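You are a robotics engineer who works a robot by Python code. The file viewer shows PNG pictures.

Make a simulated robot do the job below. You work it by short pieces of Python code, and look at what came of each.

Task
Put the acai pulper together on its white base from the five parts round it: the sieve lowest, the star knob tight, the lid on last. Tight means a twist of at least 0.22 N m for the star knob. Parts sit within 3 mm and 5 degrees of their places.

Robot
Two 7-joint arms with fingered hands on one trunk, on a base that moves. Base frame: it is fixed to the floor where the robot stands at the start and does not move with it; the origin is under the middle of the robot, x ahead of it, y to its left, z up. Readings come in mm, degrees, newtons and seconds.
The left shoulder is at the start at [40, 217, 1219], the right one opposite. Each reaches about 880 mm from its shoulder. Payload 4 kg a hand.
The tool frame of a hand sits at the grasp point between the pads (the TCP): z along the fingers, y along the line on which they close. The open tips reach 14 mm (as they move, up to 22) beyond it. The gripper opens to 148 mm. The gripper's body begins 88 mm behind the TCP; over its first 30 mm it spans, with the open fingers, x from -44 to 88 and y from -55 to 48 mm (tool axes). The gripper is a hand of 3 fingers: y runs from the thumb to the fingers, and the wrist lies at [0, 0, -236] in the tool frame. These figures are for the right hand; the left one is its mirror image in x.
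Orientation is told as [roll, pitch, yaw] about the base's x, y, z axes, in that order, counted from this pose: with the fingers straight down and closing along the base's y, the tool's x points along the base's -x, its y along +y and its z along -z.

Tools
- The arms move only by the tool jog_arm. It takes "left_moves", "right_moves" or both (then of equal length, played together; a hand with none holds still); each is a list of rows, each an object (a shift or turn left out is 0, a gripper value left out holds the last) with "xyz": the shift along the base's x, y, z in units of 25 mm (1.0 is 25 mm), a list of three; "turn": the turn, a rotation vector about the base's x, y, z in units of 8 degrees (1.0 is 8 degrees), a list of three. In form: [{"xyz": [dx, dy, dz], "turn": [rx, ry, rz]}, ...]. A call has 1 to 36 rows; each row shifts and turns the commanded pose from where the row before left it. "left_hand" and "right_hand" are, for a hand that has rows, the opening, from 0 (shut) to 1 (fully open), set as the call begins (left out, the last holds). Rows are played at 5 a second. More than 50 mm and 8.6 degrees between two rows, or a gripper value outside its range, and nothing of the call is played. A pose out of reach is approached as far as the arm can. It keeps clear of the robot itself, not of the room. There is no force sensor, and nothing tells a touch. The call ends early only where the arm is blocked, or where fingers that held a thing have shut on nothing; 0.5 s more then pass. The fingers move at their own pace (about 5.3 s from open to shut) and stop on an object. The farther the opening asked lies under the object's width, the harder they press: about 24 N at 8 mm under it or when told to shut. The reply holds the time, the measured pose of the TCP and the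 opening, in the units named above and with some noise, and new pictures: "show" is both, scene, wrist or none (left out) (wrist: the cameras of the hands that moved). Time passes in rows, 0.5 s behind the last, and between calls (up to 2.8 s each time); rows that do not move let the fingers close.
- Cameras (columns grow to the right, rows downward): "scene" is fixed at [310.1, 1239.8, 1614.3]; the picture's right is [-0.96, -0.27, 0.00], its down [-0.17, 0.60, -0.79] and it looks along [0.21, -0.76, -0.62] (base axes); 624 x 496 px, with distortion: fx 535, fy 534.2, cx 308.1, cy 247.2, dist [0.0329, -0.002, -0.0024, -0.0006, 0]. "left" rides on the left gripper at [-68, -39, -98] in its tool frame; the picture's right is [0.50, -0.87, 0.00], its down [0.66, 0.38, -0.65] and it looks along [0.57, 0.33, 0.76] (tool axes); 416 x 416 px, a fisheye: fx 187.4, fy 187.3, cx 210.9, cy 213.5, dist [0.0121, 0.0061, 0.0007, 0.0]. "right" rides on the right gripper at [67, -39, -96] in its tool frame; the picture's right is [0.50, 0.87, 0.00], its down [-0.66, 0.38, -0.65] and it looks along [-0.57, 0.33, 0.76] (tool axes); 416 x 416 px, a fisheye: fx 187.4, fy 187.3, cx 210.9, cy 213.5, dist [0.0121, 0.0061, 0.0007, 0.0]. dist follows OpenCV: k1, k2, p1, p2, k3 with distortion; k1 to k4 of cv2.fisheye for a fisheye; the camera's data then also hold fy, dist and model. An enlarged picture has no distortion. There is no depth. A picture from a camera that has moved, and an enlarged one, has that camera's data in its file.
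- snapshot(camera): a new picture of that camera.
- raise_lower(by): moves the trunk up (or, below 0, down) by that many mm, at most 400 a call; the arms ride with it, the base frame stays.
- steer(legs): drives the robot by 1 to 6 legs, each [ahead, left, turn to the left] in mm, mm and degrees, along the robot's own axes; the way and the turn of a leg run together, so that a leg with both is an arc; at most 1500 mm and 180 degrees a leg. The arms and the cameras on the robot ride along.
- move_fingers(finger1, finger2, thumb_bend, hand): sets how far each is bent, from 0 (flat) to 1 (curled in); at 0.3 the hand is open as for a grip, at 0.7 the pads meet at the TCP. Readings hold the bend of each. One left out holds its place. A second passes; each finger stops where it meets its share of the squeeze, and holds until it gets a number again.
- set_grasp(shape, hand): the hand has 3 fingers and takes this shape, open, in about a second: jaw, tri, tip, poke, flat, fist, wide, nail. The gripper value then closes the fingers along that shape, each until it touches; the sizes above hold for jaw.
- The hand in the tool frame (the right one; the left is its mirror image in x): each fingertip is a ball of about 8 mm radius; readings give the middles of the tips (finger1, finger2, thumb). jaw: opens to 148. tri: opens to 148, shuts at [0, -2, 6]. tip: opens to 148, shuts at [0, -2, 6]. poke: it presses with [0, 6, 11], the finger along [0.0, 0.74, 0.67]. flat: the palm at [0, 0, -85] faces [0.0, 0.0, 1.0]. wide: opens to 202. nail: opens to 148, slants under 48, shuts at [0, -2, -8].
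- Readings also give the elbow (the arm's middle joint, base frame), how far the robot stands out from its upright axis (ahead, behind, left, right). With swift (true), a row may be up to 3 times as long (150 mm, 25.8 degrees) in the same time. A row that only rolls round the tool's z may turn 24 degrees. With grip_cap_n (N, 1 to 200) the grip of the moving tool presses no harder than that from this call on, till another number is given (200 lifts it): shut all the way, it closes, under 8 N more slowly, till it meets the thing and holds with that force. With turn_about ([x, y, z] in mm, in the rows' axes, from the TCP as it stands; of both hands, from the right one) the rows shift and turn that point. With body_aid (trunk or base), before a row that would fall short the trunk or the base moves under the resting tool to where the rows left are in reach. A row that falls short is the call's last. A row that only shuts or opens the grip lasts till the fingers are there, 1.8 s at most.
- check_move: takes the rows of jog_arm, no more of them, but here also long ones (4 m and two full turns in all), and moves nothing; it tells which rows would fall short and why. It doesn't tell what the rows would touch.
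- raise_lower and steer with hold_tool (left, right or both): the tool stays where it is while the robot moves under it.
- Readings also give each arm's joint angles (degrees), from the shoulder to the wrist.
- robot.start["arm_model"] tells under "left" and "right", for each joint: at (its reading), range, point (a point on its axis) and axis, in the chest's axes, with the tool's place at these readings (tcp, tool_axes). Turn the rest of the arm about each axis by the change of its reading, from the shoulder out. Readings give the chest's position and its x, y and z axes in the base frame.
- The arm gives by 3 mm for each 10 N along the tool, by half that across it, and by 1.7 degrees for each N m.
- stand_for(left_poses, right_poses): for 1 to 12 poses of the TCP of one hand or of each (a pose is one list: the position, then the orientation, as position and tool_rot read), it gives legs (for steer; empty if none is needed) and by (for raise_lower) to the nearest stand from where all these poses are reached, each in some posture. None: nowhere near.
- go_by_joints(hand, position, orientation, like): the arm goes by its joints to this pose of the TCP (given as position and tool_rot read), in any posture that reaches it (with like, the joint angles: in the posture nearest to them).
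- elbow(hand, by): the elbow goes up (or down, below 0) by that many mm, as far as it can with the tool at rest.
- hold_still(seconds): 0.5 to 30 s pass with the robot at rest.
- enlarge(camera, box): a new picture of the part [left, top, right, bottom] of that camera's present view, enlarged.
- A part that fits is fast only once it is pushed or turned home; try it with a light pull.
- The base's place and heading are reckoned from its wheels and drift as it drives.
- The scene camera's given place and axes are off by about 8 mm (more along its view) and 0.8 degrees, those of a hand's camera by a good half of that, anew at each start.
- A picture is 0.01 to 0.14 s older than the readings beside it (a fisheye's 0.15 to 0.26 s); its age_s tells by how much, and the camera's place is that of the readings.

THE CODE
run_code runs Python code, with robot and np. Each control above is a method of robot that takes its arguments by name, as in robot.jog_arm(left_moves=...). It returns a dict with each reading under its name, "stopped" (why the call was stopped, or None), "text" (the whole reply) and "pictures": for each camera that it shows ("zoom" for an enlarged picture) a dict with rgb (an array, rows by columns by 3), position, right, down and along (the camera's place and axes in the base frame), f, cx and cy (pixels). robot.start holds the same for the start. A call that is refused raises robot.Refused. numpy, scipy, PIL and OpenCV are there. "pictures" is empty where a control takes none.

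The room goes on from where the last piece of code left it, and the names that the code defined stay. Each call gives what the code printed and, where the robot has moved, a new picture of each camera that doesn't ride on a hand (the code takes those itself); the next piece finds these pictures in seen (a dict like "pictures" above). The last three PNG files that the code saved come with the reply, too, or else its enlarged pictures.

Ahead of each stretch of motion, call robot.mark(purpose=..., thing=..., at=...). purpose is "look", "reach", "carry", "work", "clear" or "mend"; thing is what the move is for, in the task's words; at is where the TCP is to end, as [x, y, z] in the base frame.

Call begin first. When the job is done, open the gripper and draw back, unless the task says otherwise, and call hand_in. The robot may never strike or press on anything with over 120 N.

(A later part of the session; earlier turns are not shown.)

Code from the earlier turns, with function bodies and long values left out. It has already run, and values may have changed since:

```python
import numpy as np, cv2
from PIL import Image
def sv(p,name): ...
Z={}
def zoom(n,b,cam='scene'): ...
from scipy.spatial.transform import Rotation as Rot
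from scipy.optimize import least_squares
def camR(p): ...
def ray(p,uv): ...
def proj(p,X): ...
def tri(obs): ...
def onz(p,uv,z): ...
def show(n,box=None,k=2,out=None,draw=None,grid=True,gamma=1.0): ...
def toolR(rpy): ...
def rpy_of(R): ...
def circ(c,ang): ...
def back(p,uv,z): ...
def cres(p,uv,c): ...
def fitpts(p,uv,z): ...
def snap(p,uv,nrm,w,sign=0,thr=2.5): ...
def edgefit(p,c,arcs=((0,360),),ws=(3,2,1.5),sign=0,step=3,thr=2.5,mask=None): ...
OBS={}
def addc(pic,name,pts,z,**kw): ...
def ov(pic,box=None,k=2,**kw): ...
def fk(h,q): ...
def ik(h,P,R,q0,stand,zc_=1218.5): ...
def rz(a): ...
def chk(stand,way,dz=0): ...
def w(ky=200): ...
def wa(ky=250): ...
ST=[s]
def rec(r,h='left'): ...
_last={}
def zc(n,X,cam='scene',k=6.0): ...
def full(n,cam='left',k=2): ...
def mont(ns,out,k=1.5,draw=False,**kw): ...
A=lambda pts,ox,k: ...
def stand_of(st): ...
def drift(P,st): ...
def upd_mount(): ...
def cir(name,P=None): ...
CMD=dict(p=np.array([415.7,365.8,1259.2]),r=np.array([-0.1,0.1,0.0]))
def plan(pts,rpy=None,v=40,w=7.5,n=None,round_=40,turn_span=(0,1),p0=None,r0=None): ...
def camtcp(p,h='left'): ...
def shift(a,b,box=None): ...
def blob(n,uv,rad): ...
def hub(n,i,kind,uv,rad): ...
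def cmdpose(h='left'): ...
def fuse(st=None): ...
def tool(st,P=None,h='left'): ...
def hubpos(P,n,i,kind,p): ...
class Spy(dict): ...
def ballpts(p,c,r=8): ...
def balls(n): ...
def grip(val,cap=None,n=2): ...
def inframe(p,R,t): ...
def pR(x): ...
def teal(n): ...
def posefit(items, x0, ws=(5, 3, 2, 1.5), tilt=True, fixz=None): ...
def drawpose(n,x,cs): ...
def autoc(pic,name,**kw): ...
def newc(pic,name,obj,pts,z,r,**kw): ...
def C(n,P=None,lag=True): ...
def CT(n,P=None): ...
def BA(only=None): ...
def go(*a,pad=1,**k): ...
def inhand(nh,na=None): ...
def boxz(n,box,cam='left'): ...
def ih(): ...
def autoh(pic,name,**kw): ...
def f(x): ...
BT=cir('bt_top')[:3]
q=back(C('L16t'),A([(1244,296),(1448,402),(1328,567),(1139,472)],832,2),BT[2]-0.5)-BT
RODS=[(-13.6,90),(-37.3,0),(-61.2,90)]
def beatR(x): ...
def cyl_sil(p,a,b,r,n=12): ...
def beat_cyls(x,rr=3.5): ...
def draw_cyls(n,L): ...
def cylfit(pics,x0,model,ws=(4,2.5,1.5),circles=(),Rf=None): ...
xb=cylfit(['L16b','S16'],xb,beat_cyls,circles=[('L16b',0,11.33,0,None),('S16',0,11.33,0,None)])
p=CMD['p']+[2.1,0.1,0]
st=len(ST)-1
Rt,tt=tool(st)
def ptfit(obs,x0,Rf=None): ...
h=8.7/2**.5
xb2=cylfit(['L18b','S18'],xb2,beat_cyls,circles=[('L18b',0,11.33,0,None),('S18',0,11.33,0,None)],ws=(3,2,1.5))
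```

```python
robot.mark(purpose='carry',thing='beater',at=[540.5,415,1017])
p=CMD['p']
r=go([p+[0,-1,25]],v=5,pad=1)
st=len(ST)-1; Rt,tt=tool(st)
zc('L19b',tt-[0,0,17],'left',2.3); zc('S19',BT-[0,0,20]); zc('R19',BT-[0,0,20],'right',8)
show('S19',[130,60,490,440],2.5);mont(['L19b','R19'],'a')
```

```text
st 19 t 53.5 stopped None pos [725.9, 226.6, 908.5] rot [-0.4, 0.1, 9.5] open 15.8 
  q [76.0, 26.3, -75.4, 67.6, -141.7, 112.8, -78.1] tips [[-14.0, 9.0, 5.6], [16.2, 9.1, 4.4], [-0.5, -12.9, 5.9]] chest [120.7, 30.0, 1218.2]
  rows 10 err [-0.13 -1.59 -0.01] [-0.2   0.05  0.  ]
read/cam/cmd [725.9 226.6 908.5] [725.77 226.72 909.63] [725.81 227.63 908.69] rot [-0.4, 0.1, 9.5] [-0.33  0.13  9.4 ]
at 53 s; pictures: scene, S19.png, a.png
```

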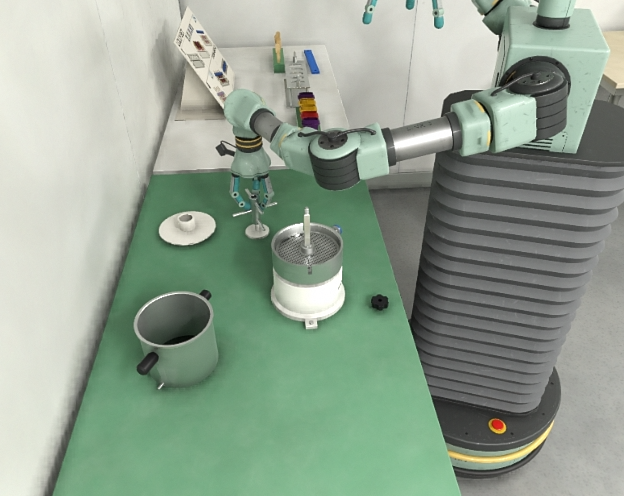

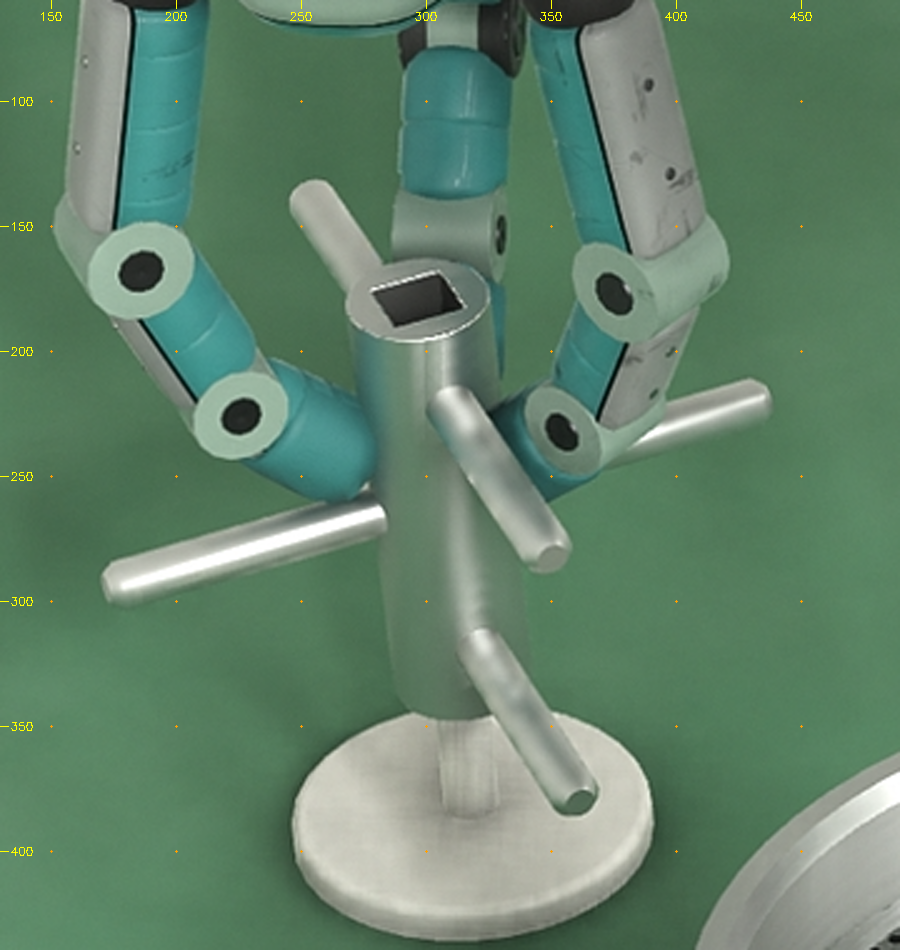

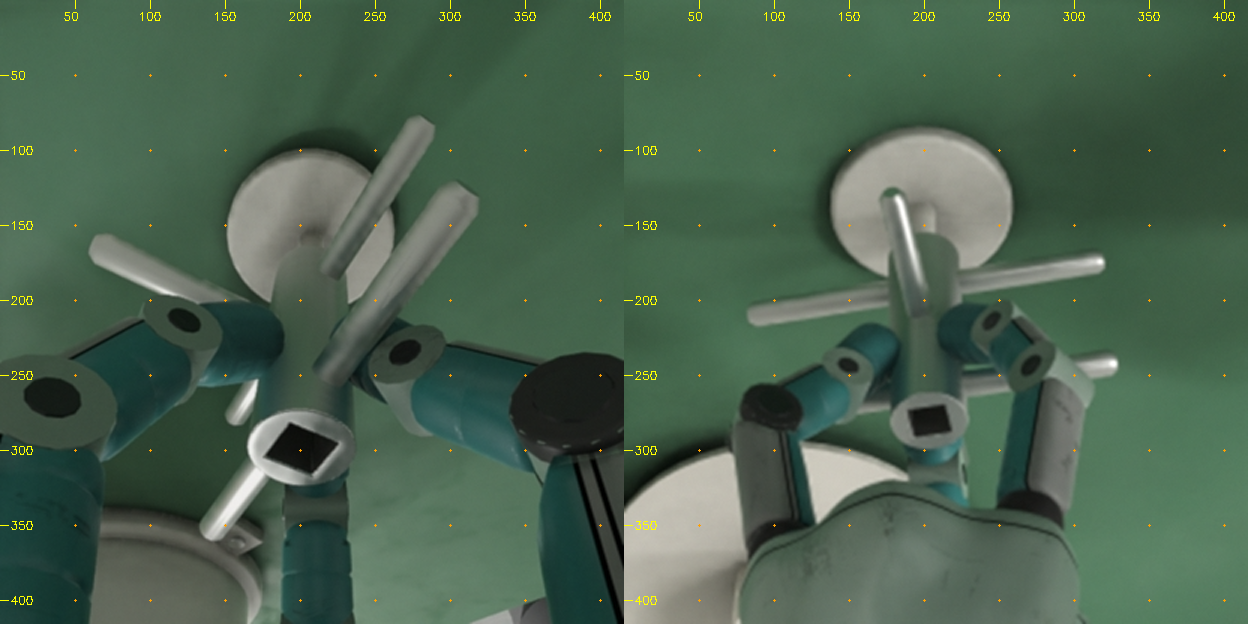

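```python
def zc(n,X,cam='scene',k=6.0):
    key=(cam,len(ST))
    if key not in _last: _last[key]=robot.snapshot(camera=cam)['pictures'][cam]
    p=_last[key]
    u,v=proj(p,X)[0]; H,W=p['rgb'].shape[:2]; w,h=W/k,H/k
    l=np.clip(u-w/2,0,W-w); t=np.clip(v-h/2,0,H-h)
    r=robot.enlarge(camera=cam,box=[int(round(l)),int(round(t)),int(round(l+w)),int(round(t+h))])
    Z[n]=r['pictures']['zoom']; Z[n]['cam']=cam; Z[n]['st']=len(ST)-1
    return Z[n]
RODS=[(-13.7,90),(-37.5,0),(-61.3,90)]
xb3=cylfit(['L19b','S19','R19'],np.array([724.5,231.1,927.1,-1.9,0.7,40.4]),beat_cyls,circles=[('L19b',0,11.33,0,None),('S19',0,11.33,0,None)],ws=(3,2,1.5))
Ro=Rt.T@beatR(xb3); to=Rt.T@(xb3[:3]-tt); print(to)
B=cir('tip')[:3]; print(B)
Rd=rz(19.4)@Ro.T; rp=rpy_of(Rd); T=B+[0,0,75+12]-Rd@to; print(T,rp)
CMD['p']=cmdpose(); CMD['r']=rpy_of(Rt); p=CMD['p']
r=go([p+[0,-0.5,85],[622,335,T[2]+10],T+[0,0,10],T],rp,v=17,round_=35,turn_span=(0.18,0.9),pad=1)
if r and not r['stopped']:
    st=len(ST)-1; Rt,tt=tool(st)
    zc('L20b',tt-[0,0,25],'left',2.3); zc('L20t',B+[0,0,8],'left',8); zc('S20',B+[0,0,30]); zc('R20',B+[0,0,30],'right',6.5)
    show('S20',[140,90,480,420],3);mont(['L20b','L20t','R20'],'a')
```

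```text
pose [724.82 231.3  927.1   -2.07   0.75  39.67] 314 0.45
[  0.33   4.19 -18.17]
[ 540.5   417.8  1048.74]
[ 540.43  414.04 1117.47] [  1.55  -0.97 -10.84]
st 20 t 60.6 stopped None pos [539.5, 413.6, 1119.4] rot [1.7, -0.9, -10.6] open 15.8 
  q [106.3, 66.6, -85.3, 108.7, -129.9, 135.3, -107.5] tips [[-14.0, 9.0, 5.6], [16.2, 9.1, 4.4], [-0.5, -12.9, 5.9]] chest [120.0, 31.8, 1222.0]
  rows 28 err [-0.93 -0.44  1.93] [0.15 0.07 0.24]
read/cam/cmd [ 539.5  413.6 1119.4] [ 538.7   412.74 1117.61] [ 540.17  413.68 1117.46] rot [1.7, -0.9, -10.6] [  1.58  -0.77 -10.95]
at 61 s; pictures: scene, S20.png, a.png
```

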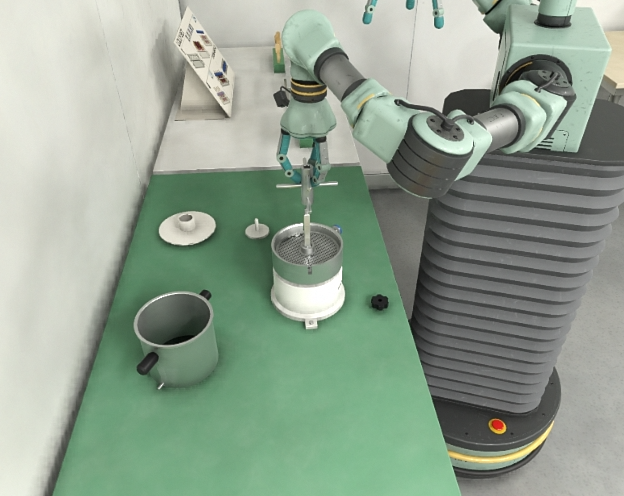

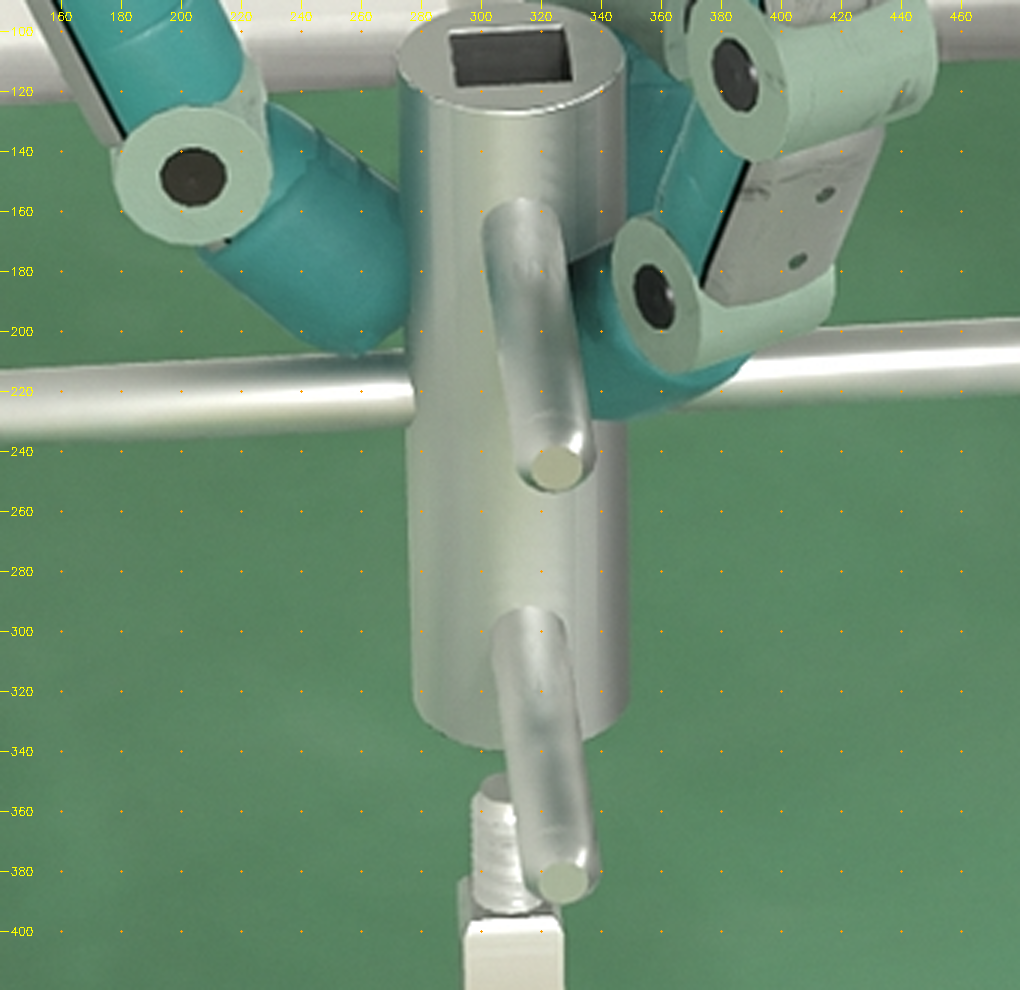

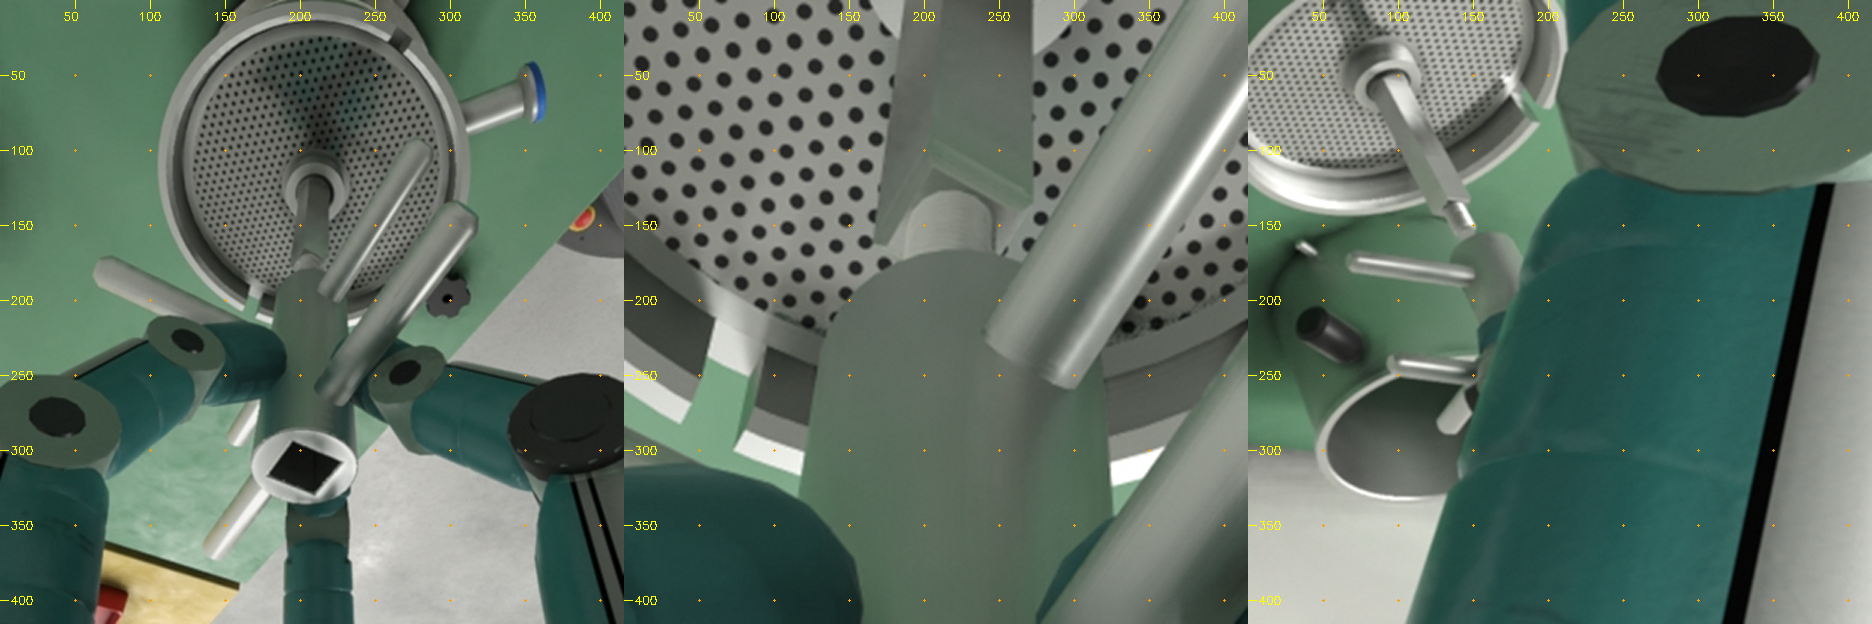

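```python
autoc('L20b','rim_o',sign=-1,ws=(3,2,1.5),arcs=((-150,-80),(-30,100)),step=2)
hub('S20',0,'d',(204,148),17);hub('L20b',0,'d',(125,227),17)
SD=BA(only=['base','tip',', 20']); Rt,tt=tool(20); B=cir('tip')[:3]
def xfrom(R,t):
    z=R[:,2]; tl=np.degrees([-z[1],z[0]]); Rz_=Rot.from_rotvec(np.radians([*tl,0])).as_matrix().T@R
    return np.r_[t,tl,np.degrees(np.arctan2(Rz_[1,0],Rz_[0,0]))]
x0=xfrom(Rt@Ro,tt+Rt@to); print('pred',x0)
xb=cylfit(['L20b','S20','L20t'],x0,beat_cyls,circles=[('L20b',0,11.33,0,None),('S20',0,11.33,0,None),('L20t',-75,11.4,0,[(-80,30)]),('S20',-75,11.4,0,[(20,95),(150,195)])],ws=(4,2.5,1.5))
bot=xb[:3]+beatR(xb)@[0,0,-75]; print('bottom - tip',bot-B,'top',xb[:3]-B)
def lat(n,v,u0,u1,w=4,ref=None):
    p=C(n); q=snap(p,np.array([[u0,v],[u1,v]],float),np.array([[1,0.]]*2),w,0,0.8); ref=B if ref is None else ref
    D=ref[:2]-p['position'][:2]; a0=np.arctan2(D[1],D[0]); a=[(np.arctan2(*ray(p,uv)[1][1::-1])-a0+np.pi)%(2*np.pi)-np.pi for uv in q]
    print(n,v,q[:,0],'lateral',round(np.mean(a)*np.linalg.norm(D),2),'along az',round(np.degrees(a0)+90),'width',round(abs(a[0]-a[-1])*np.linalg.norm(D),2))
lat('S20',312,277,349);lat('S20',240,275.5,349);lat('S20',412,294.5,327.5,2);lat('L20t',155,188,245);lat('L20t',270,124,321);lat('L20t',60,179,271)
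show('S20',[120,80,500,420],3,draw=draw_cyls('S20',beat_cyls(xb))+drawpose('S20',xb,[(-75,11.4),(0,11.33)]));
Image.fromarray(np.hstack([show(n,None,2.2,draw=draw_cyls(n,beat_cyls(xb))+drawpose(n,xb,[(-75,11.4)])+draw_cyls(n,[(B-[0,0,1],B-[0,0,13],4)]),out='a') for n in('L20b','L20t')])).save('a.png')
```

```text
L20b rim_o [541.23 418.07 962.78  71.88] (100, 88, 0.18)
S20 0 d [204.02 148.52] [0.02 0.52]
L20b 0 d [124.68 226.65] [-0.32 -0.35]
big: [(('Rd2', 'dr_o'), 12)]
('c', 'tip') [1048.74    3.08] +- [0.84 0.05]
('cam', 'left') [-0.19  1.52  3.88  0.55  0.13  0.18] +- [0.27 0.26 0.83 0.05 0.05 0.08]
('cam', 'right') [10.34 -1.89 -8.95 -0.22  0.24  0.38] +- [0.88 1.09 1.18 0.08 0.07 0.1 ]
('cam', 'scene') [-1.14 -5.04  5.92  0.14 -0.53 -0.27] +- [0.86 0.88 1.15 0.05 0.03 0.06]
('hub', 'd', 20) [33.74 -8.21] +- [0.36 1.  ]
('o', 'base') [540.59 417.77] +- [0.28 0.33]
('st', 'left', 20) [-0.43 -0.16 -0.   -0.02  0.04  0.  ] +- [0.32 0.34 0.41 0.07 0.07 0.08]
pred [ 539.21  416.91 1136.22    0.1     0.15   19.46]
pose [ 539.72  416.32 1136.23    0.89    0.38   19.14] 278 0.4
bottom - tip [-1.36 -0.27 12.5 ] top [-0.87 -1.44 87.49]
S20 312 [276.55] lateral 10.09 along az 16 width 0.0
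S20 240 [274.58 348.57] lateral -1.22 along az 16 width 22.91
S20 412 [294.45 327.49] lateral -0.32 along az 16 width 10.65
L20t 155 [187.45 247.55] lateral 0.14 along az 225 width 8.03
L20t 270 [124.56 321.45] lateral 1.75 along az 225 width 22.88
L20t 60 [178.41 272.5 ] lateral 0.4 along az 225 width 14.27
at 61 s; pictures: S20.png, a.png
```

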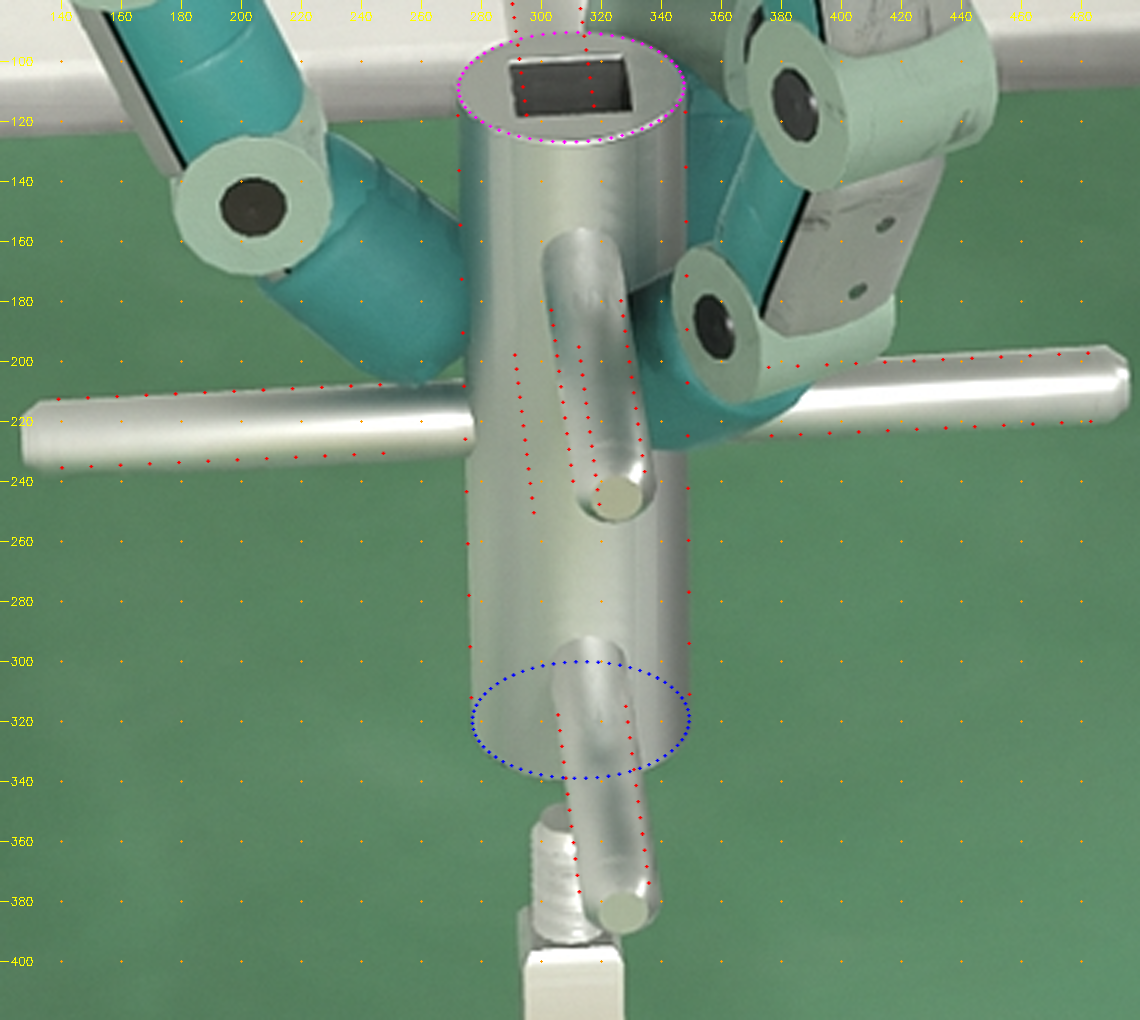

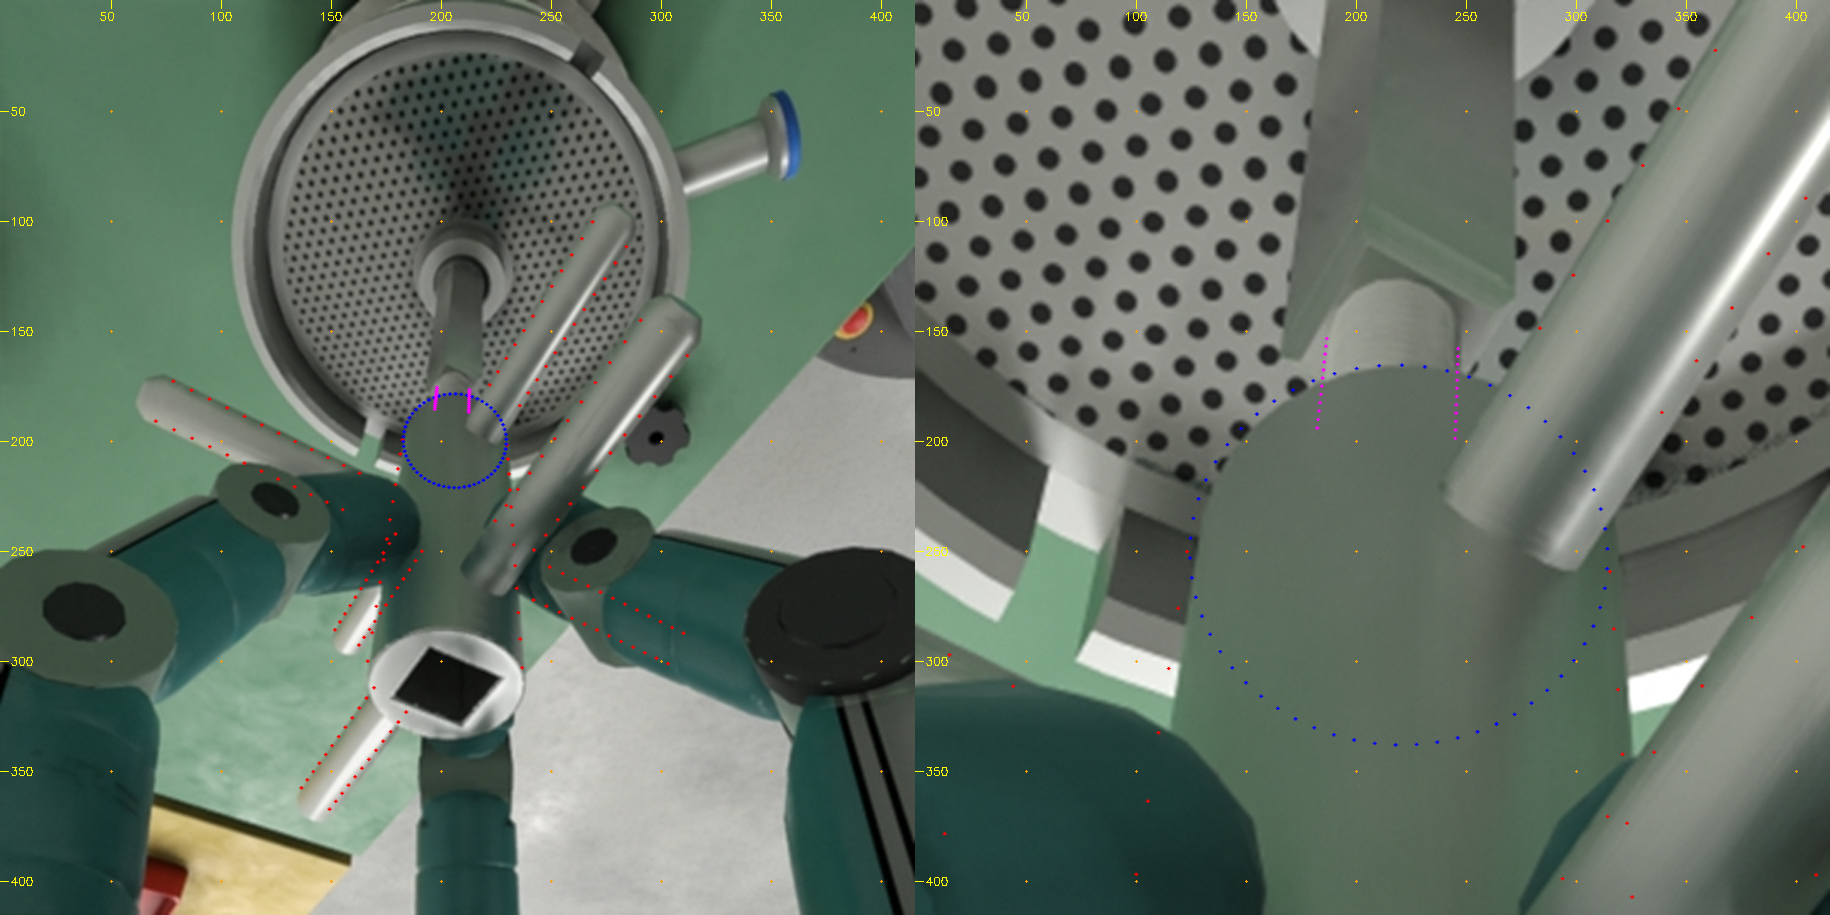

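```python
lat('L20b',311,167.7,237.5,2); lat('L20t',320,118.5,325); lat('L20t',245,129,318); lat('S20',112,272,348,2);lat('S20',290,276,349,3)
xp=ptfit([('L20b',(h,-h,0),(194.5,293)),('L20b',(-h,-h,0),(229,307.5)),('L20b',(-h,h,0),(209.5,330.5)),('L20b',(h,h,0),(175.5,317.5)),('S20',(0,0,0),(310,108.7)),('S20',(0,57,-13.7),(325,245.3)),('S20',(0,57,-61.3),(327,383.7)),('S20',(0,0,-75),(313,319.5)),('L20t',(0,0,-75),(222.5,252))],xb)
tilt=np.array([0.6,0.25]); bot=np.array([B[0]-0.95,B[1]-0.7,B[2]+12.5])
dR=Rot.from_rotvec(np.radians([-tilt[0],-tilt[1],0.2])).as_matrix()
newt=np.r_[B[:2],bot[2]]+dR@(tt-bot); d=newt-tt; print(d)
rp=rpy_of(dR@toolR(CMD['r'])); p=CMD['p']+d
r=go([p-[0,0,7],p-[0,0,22]],rp,v=5,round_=4,turn_span=(0,0.4),pad=1)
st=len(ST)-1; Rt,tt=tool(st)
zc('L21b',tt-[0,0,25],'left',2.3); zc('L21t',B+[0,0,-14],'left',8); zc('S21',B+[0,0,10])
show('S21',[140,90,480,420],3);mont(['L21b','L21t'],'a',2.2)
```

```text
L20b 311 [167.41 236.59] lateral 1.91 along az 225 width 22.06
L20t 320 [117.43 324.42] lateral 1.81 along az 225 width 22.8
L20t 245 [128.49 319.4 ] lateral 1.71 along az 225 width 22.82
S20 112 [272.53 347.61] lateral -1.26 along az 16 width 22.6
S20 290 [276.44 349.5 ] lateral -1.46 along az 16 width 22.89
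ptfit [ 539.48  416.26 1136.24    0.53    0.13   19.49] [-0.4 -0.2 -0.4 -0.1 -0.3 -0.9  0.7 -0.7  0.7 -0.4  0.4  1.2 -0.4 -0.7  0.3 -1.1 -0.3  0.4]
[0.72 1.29 0.03]
st 21 t 63.1 stopped None pos [541.3, 416.4, 1095.1] rot [1.4, -1.3, -10.8] open 16.0 
  q [102.3, 67.8, -84.1, 110.1, -129.1, 130.9, -104.9] tips [[-14.0, 9.0, 5.6], [16.2, 9.1, 4.4], [-0.5, -12.9, 5.9]] chest [120.0, 31.9, 1222.0]
  rows 9 err [ 0.15  1.06 -0.4 ] [ 0.39  0.03 -0.17]
read/cam/cmd [ 541.3  416.4 1095.1] [ 540.01  414.71 1095.14] [ 540.97  414.88 1095.48] rot [1.4, -1.3, -10.8] [  1.23  -1.3  -10.87]
at 63 s; pictures: scene, S21.png, a.png
```

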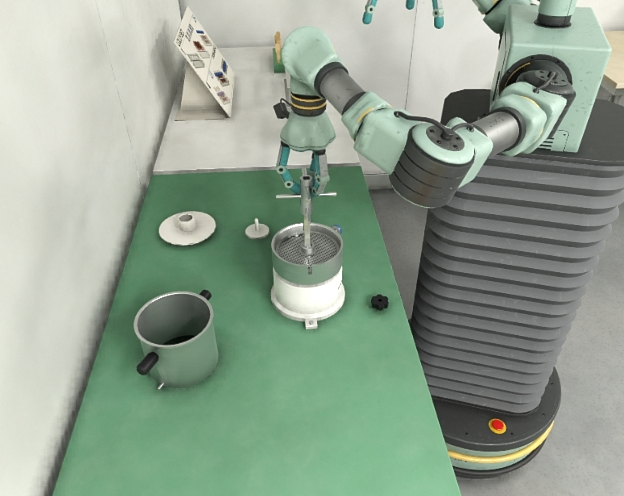

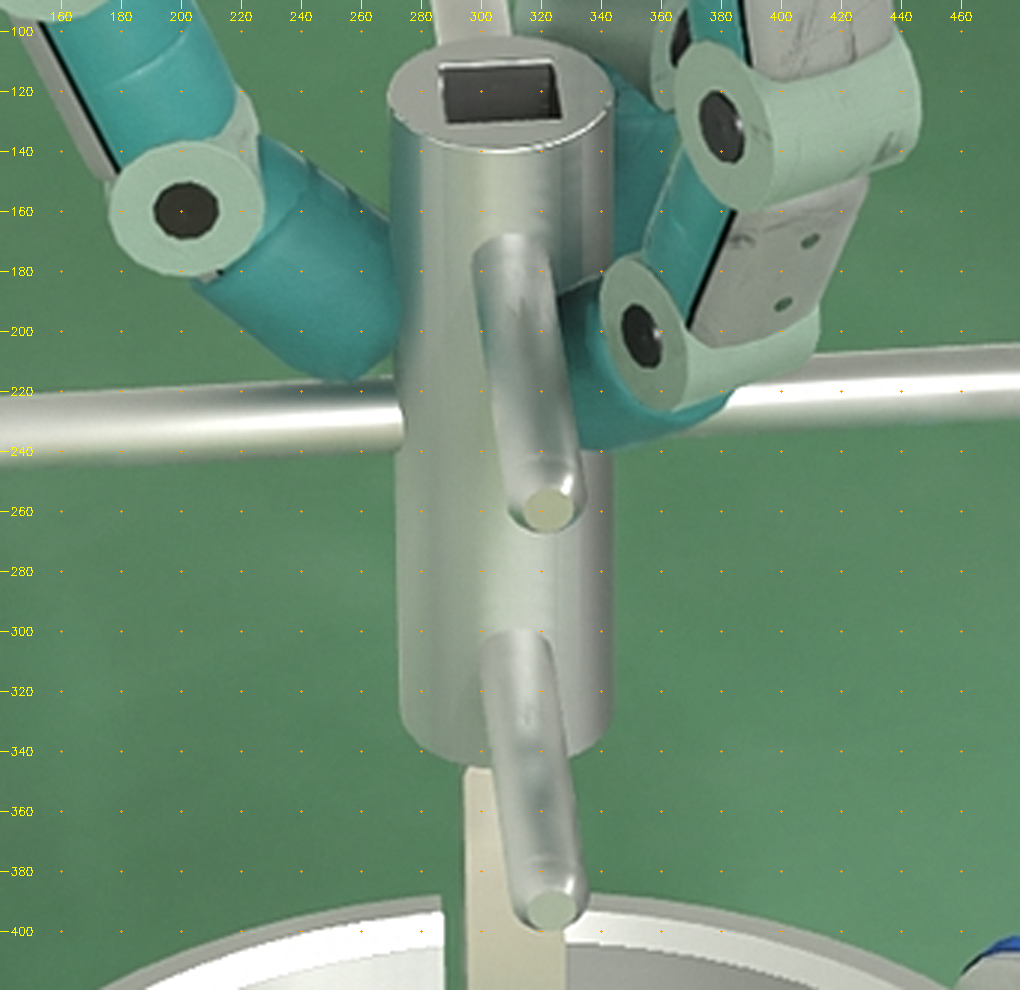

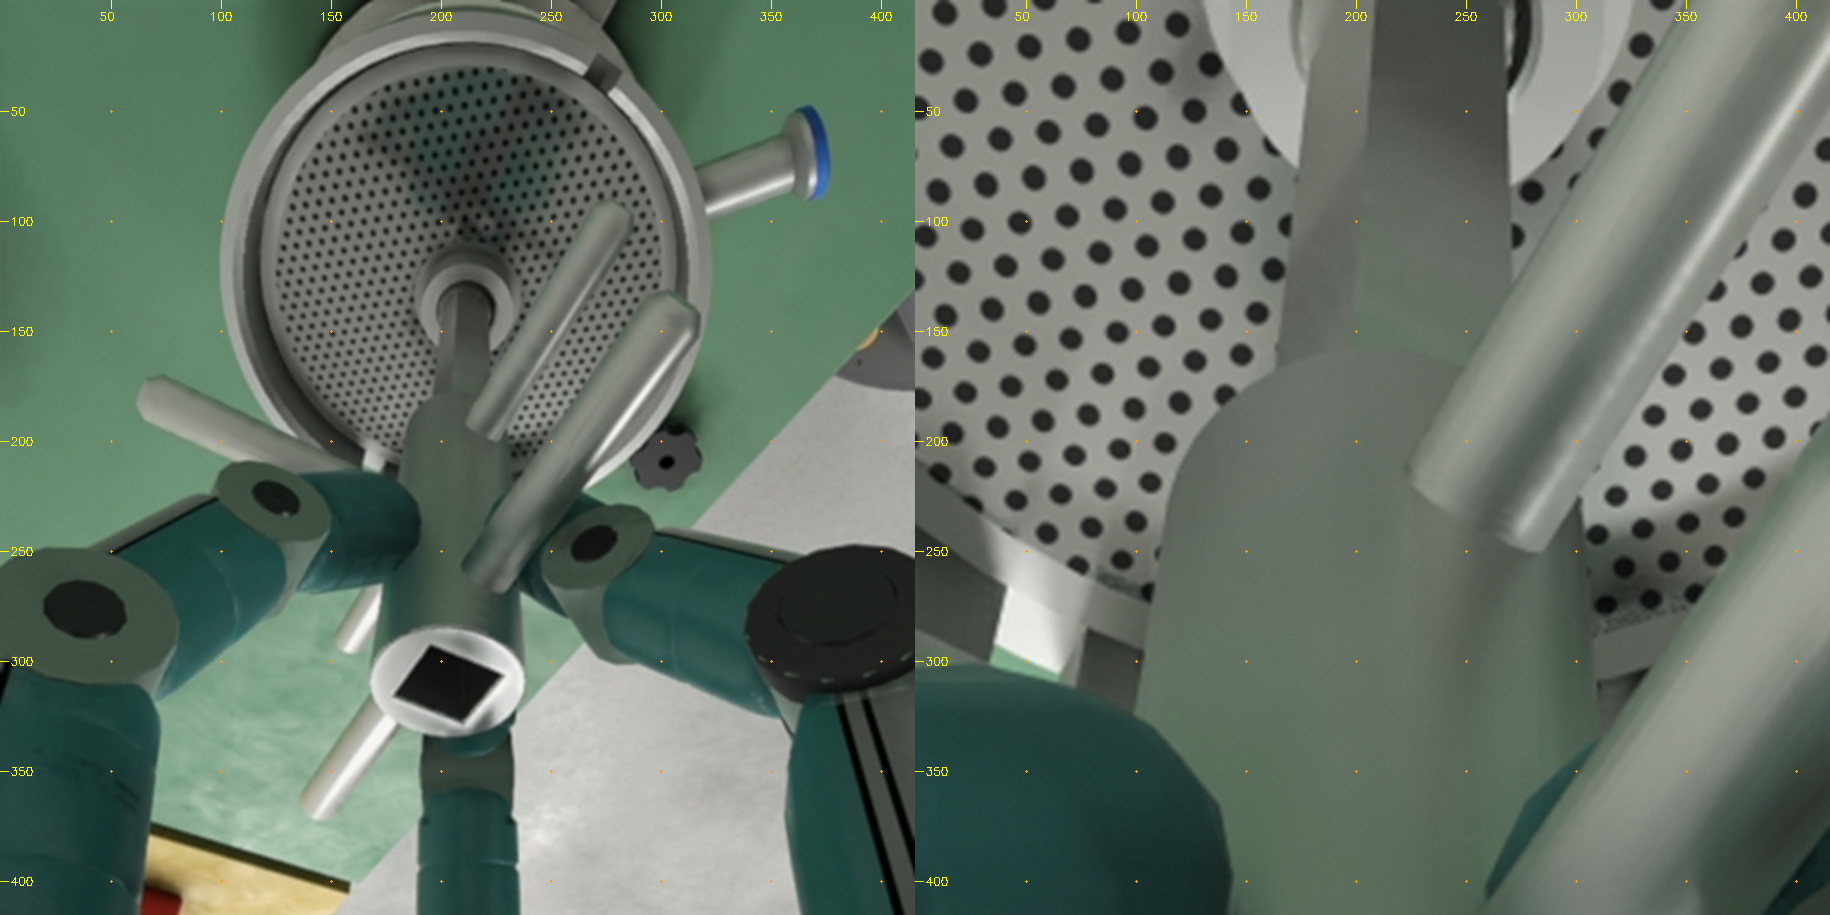

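```python
def lat(n,v,u0,u1,w=4,ref=None):
    p=C(n); q=snap(p,np.array([[u0,v],[u1,v]],float),np.array([[1,0.]]*2),w,0,0.8); ref=B if ref is None else ref
    D=ref[:2]-p['position'][:2]; a0=np.arctan2(D[1],D[0]); a=[(np.arctan2(*ray(p,uv)[1][1::-1])-a0+np.pi)%(2*np.pi)-np.pi for uv in q]
    print(n,v,q[:,0],'lateral',round(np.mean(a)*np.linalg.norm(D),2),'along az',round(np.degrees(a0)+90),'width',round(abs(a[0]-a[-1])*np.linalg.norm(D),2))
    assert len(q)==2
    return np.mean(a)*np.linalg.norm(D),np.array([-np.sin(a0),np.cos(a0)])
a1,e1=lat('S21',300,272,344.5,2.5); b1,_=lat('S21',415,294.5,328,2); lat('S21',124,268.5,344,2)
a2,e2=lat('L21t',265,108.5,305.5,3); b2,_=lat('L21t',112,169.5,271,3); lat('L21b',310,168,237.5,2)
d=np.linalg.solve(np.array([e1,e2]),[a1-b1,a2-b2]); print('offset',d)
if np.linalg.norm(d)<1.3:
    p=CMD['p']-np.r_[d,0]
    r=go([p-[0,0,1],p-[0,0,12]],v=2.5,round_=1,pad=1)
    st=len(ST)-1; Rt,tt=tool(st); zc('S22',B+[0,0,0]); zc('L22b',tt-[0,0,25],'left',2.3); show('S22',[140,90,480,420],2.5); show('L22b')
```

```text
S21 300 [272.43 343.59] lateral 0.37 along az 16 width 22.62
S21 415 [295.46 327.62] lateral -0.26 along az 16 width 10.5
S21 124 [268.52 343.56] lateral 0.22 along az 16 width 22.92
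L21t 265 [108.45 306.53] lateral -0.75 along az 227 width 22.93
L21t 112 [169.47] lateral -7.29 along az 227 width 0.0
Traceback (most recent call last):
  File "code46", line 9, in <module>
    a2,e2=lat('L21t',265,108.5,305.5,3); b2,_=lat('L21t',112,169.5,271,3); lat('L21b',310,168,237.5,2)
                                              ~~~^^^^^^^^^^^^^^^^^^^^^^^^
  File "code46", line 6, in lat
    assert len(q)==2
           ^^^^^^^^^
AssertionError
at 63 s; pictures: none, as the robot has not moved
```

```python
bs=[]
for v in (60,70,85,95,120):
    try: b,_=lat('L21t',v,169.5+(112-v)*0.125,271-(112-v)*0.03,2.5); bs.append(b)
    except Exception: pass
b2=np.median(bs); lat('L21b',310,168,237.5,2)
d=np.linalg.solve(np.array([e1,e2]),[a1-b1,a2-b2]); print('offset',d)
if np.linalg.norm(d)<1.3:
    p=CMD['p']-np.r_[d,0]
    r=go([p-[0,0,1],p-[0,0,12]],v=2.5,round_=1,pad=1)
    st=len(ST)-1; Rt,tt=tool(st); zc('S22',B+[0,0,0]); zc('L22b',tt-[0,0,25],'left',2.3); show('S22',[140,90,480,420],2.5); show('L22b')
```

```text
L21t 60 [175.49 269.35] lateral -0.19 along az 227 width 14.2
L21t 70 [174.42 269.5 ] lateral -0.19 along az 227 width 14.17
L21t 85 [172.3] lateral -7.33 along az 227 width 0.0
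L21t 95 [270.5] lateral 6.96 along az 227 width 0.0
L21t 120 [166.62 270.61] lateral -0.33 along az 227 width 14.45
L21b 310 [167.55 237.57] lateral -0.45 along az 227 width 22.2
offset [0.59 0.21]
st 22 t 65.6 stopped None pos [538.5, 414.7, 1084.0] rot [1.4, -1.3, -10.8] open 16.0 
  q [100.3, 68.3, -83.7, 111.1, -128.9, 128.8, -103.3] tips [[-14.3, 9.0, 5.1], [16.2, 9.1, 4.4], [-0.5, -12.9, 5.9]] chest [120.1, 31.8, 1222.0]
  rows 9 err [-2.05 -0.42  0.5 ] [ 0.39  0.03 -0.17]
read/cam/cmd [ 538.5  414.7 1084. ] [ 539.73  414.73 1083.76] [ 540.12  414.73 1083.64] rot [1.4, -1.3, -10.8] [  1.28  -1.49 -10.86]
at 66 s; pictures: scene, S22.png, L22b.png
```

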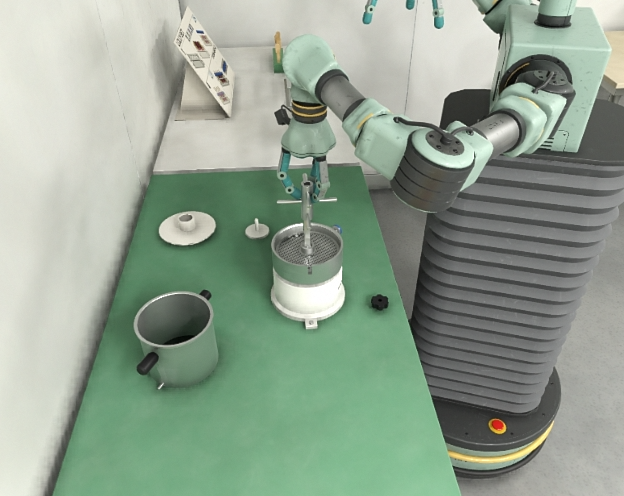

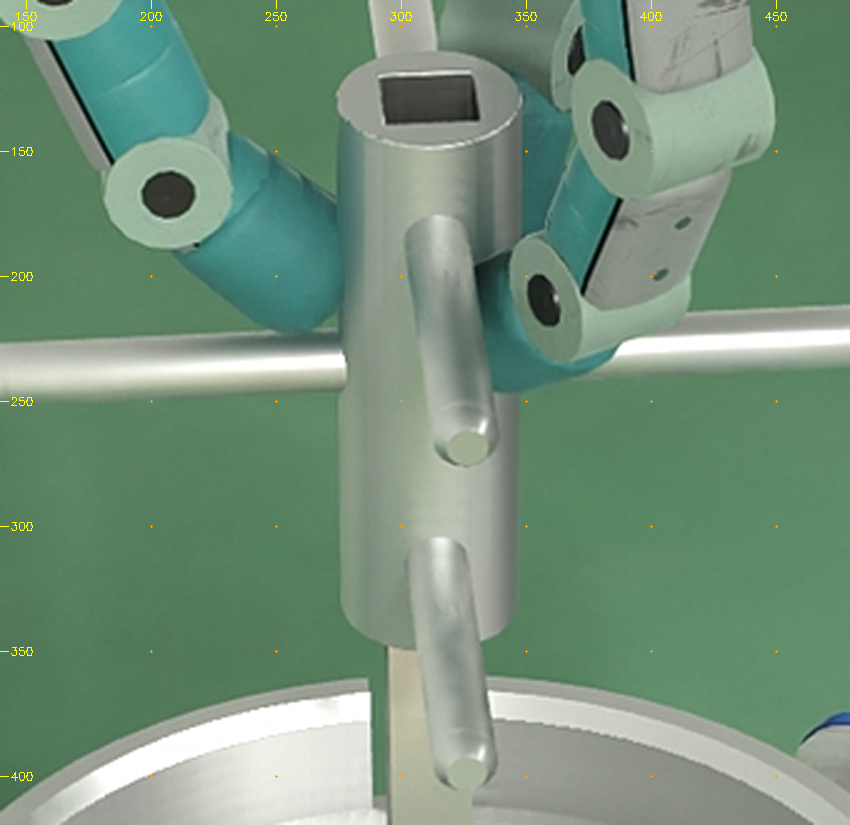

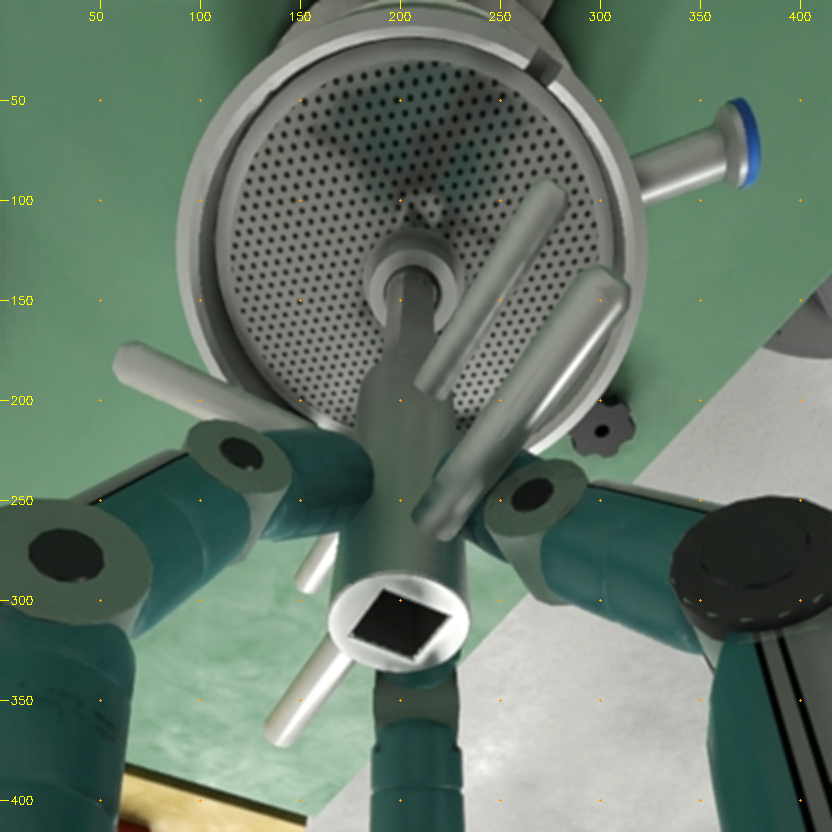

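```python
p=CMD['p']+[0.35,0.1,0]
r=go([p-[0,0,8],p-[0,0,68.5]],v=7,round_=3,pad=1)
st=len(ST)-1; Rt,tt=tool(st); zc('S23',B-[0,0,50]); zc('L23b',tt-[0,0,25],'left',2.3)
xb=cylfit(['L23b','S23'],np.r_[B[:2],1035,0,0,19.4],beat_cyls,circles=[('L23b',0,11.33,0,None),('S23',0,11.33,0,None)],ws=(4,2.5,1.5)); print(xb[:3]-B)
show('S23',[140,60,480,420],2.8); show('L23b',draw=draw_cyls('L23b',beat_cyls(xb)))
```

```text
st 23 t 69.1 stopped None pos [540.8, 413.7, 1017.1] rot [1.2, -1.5, -10.8] open 16.2 
  q [90.4, 69.6, -82.8, 113.4, -129.1, 118.7, -97.2] tips [[-14.2, 7.7, 4.5], [16.2, 9.1, 4.4], [-0.5, -12.9, 5.9]] chest [118.5, 32.7, 1214.8]
  rows 14 err [-0.1  -1.52  2.1 ] [ 0.19 -0.17 -0.17]
read/cam/cmd [ 540.8  413.7 1017.1] [ 539.67  414.26 1016.32] [ 540.64  414.84 1014.79] rot [1.2, -1.5, -10.8] [  1.26  -1.43 -10.81]
pose [ 540.66  416.85 1035.36    0.02   -0.42   19.31] 225 0.44
[  0.07  -0.92 -13.38]
at 69 s; pictures: scene, S23.png, L23b.png
```

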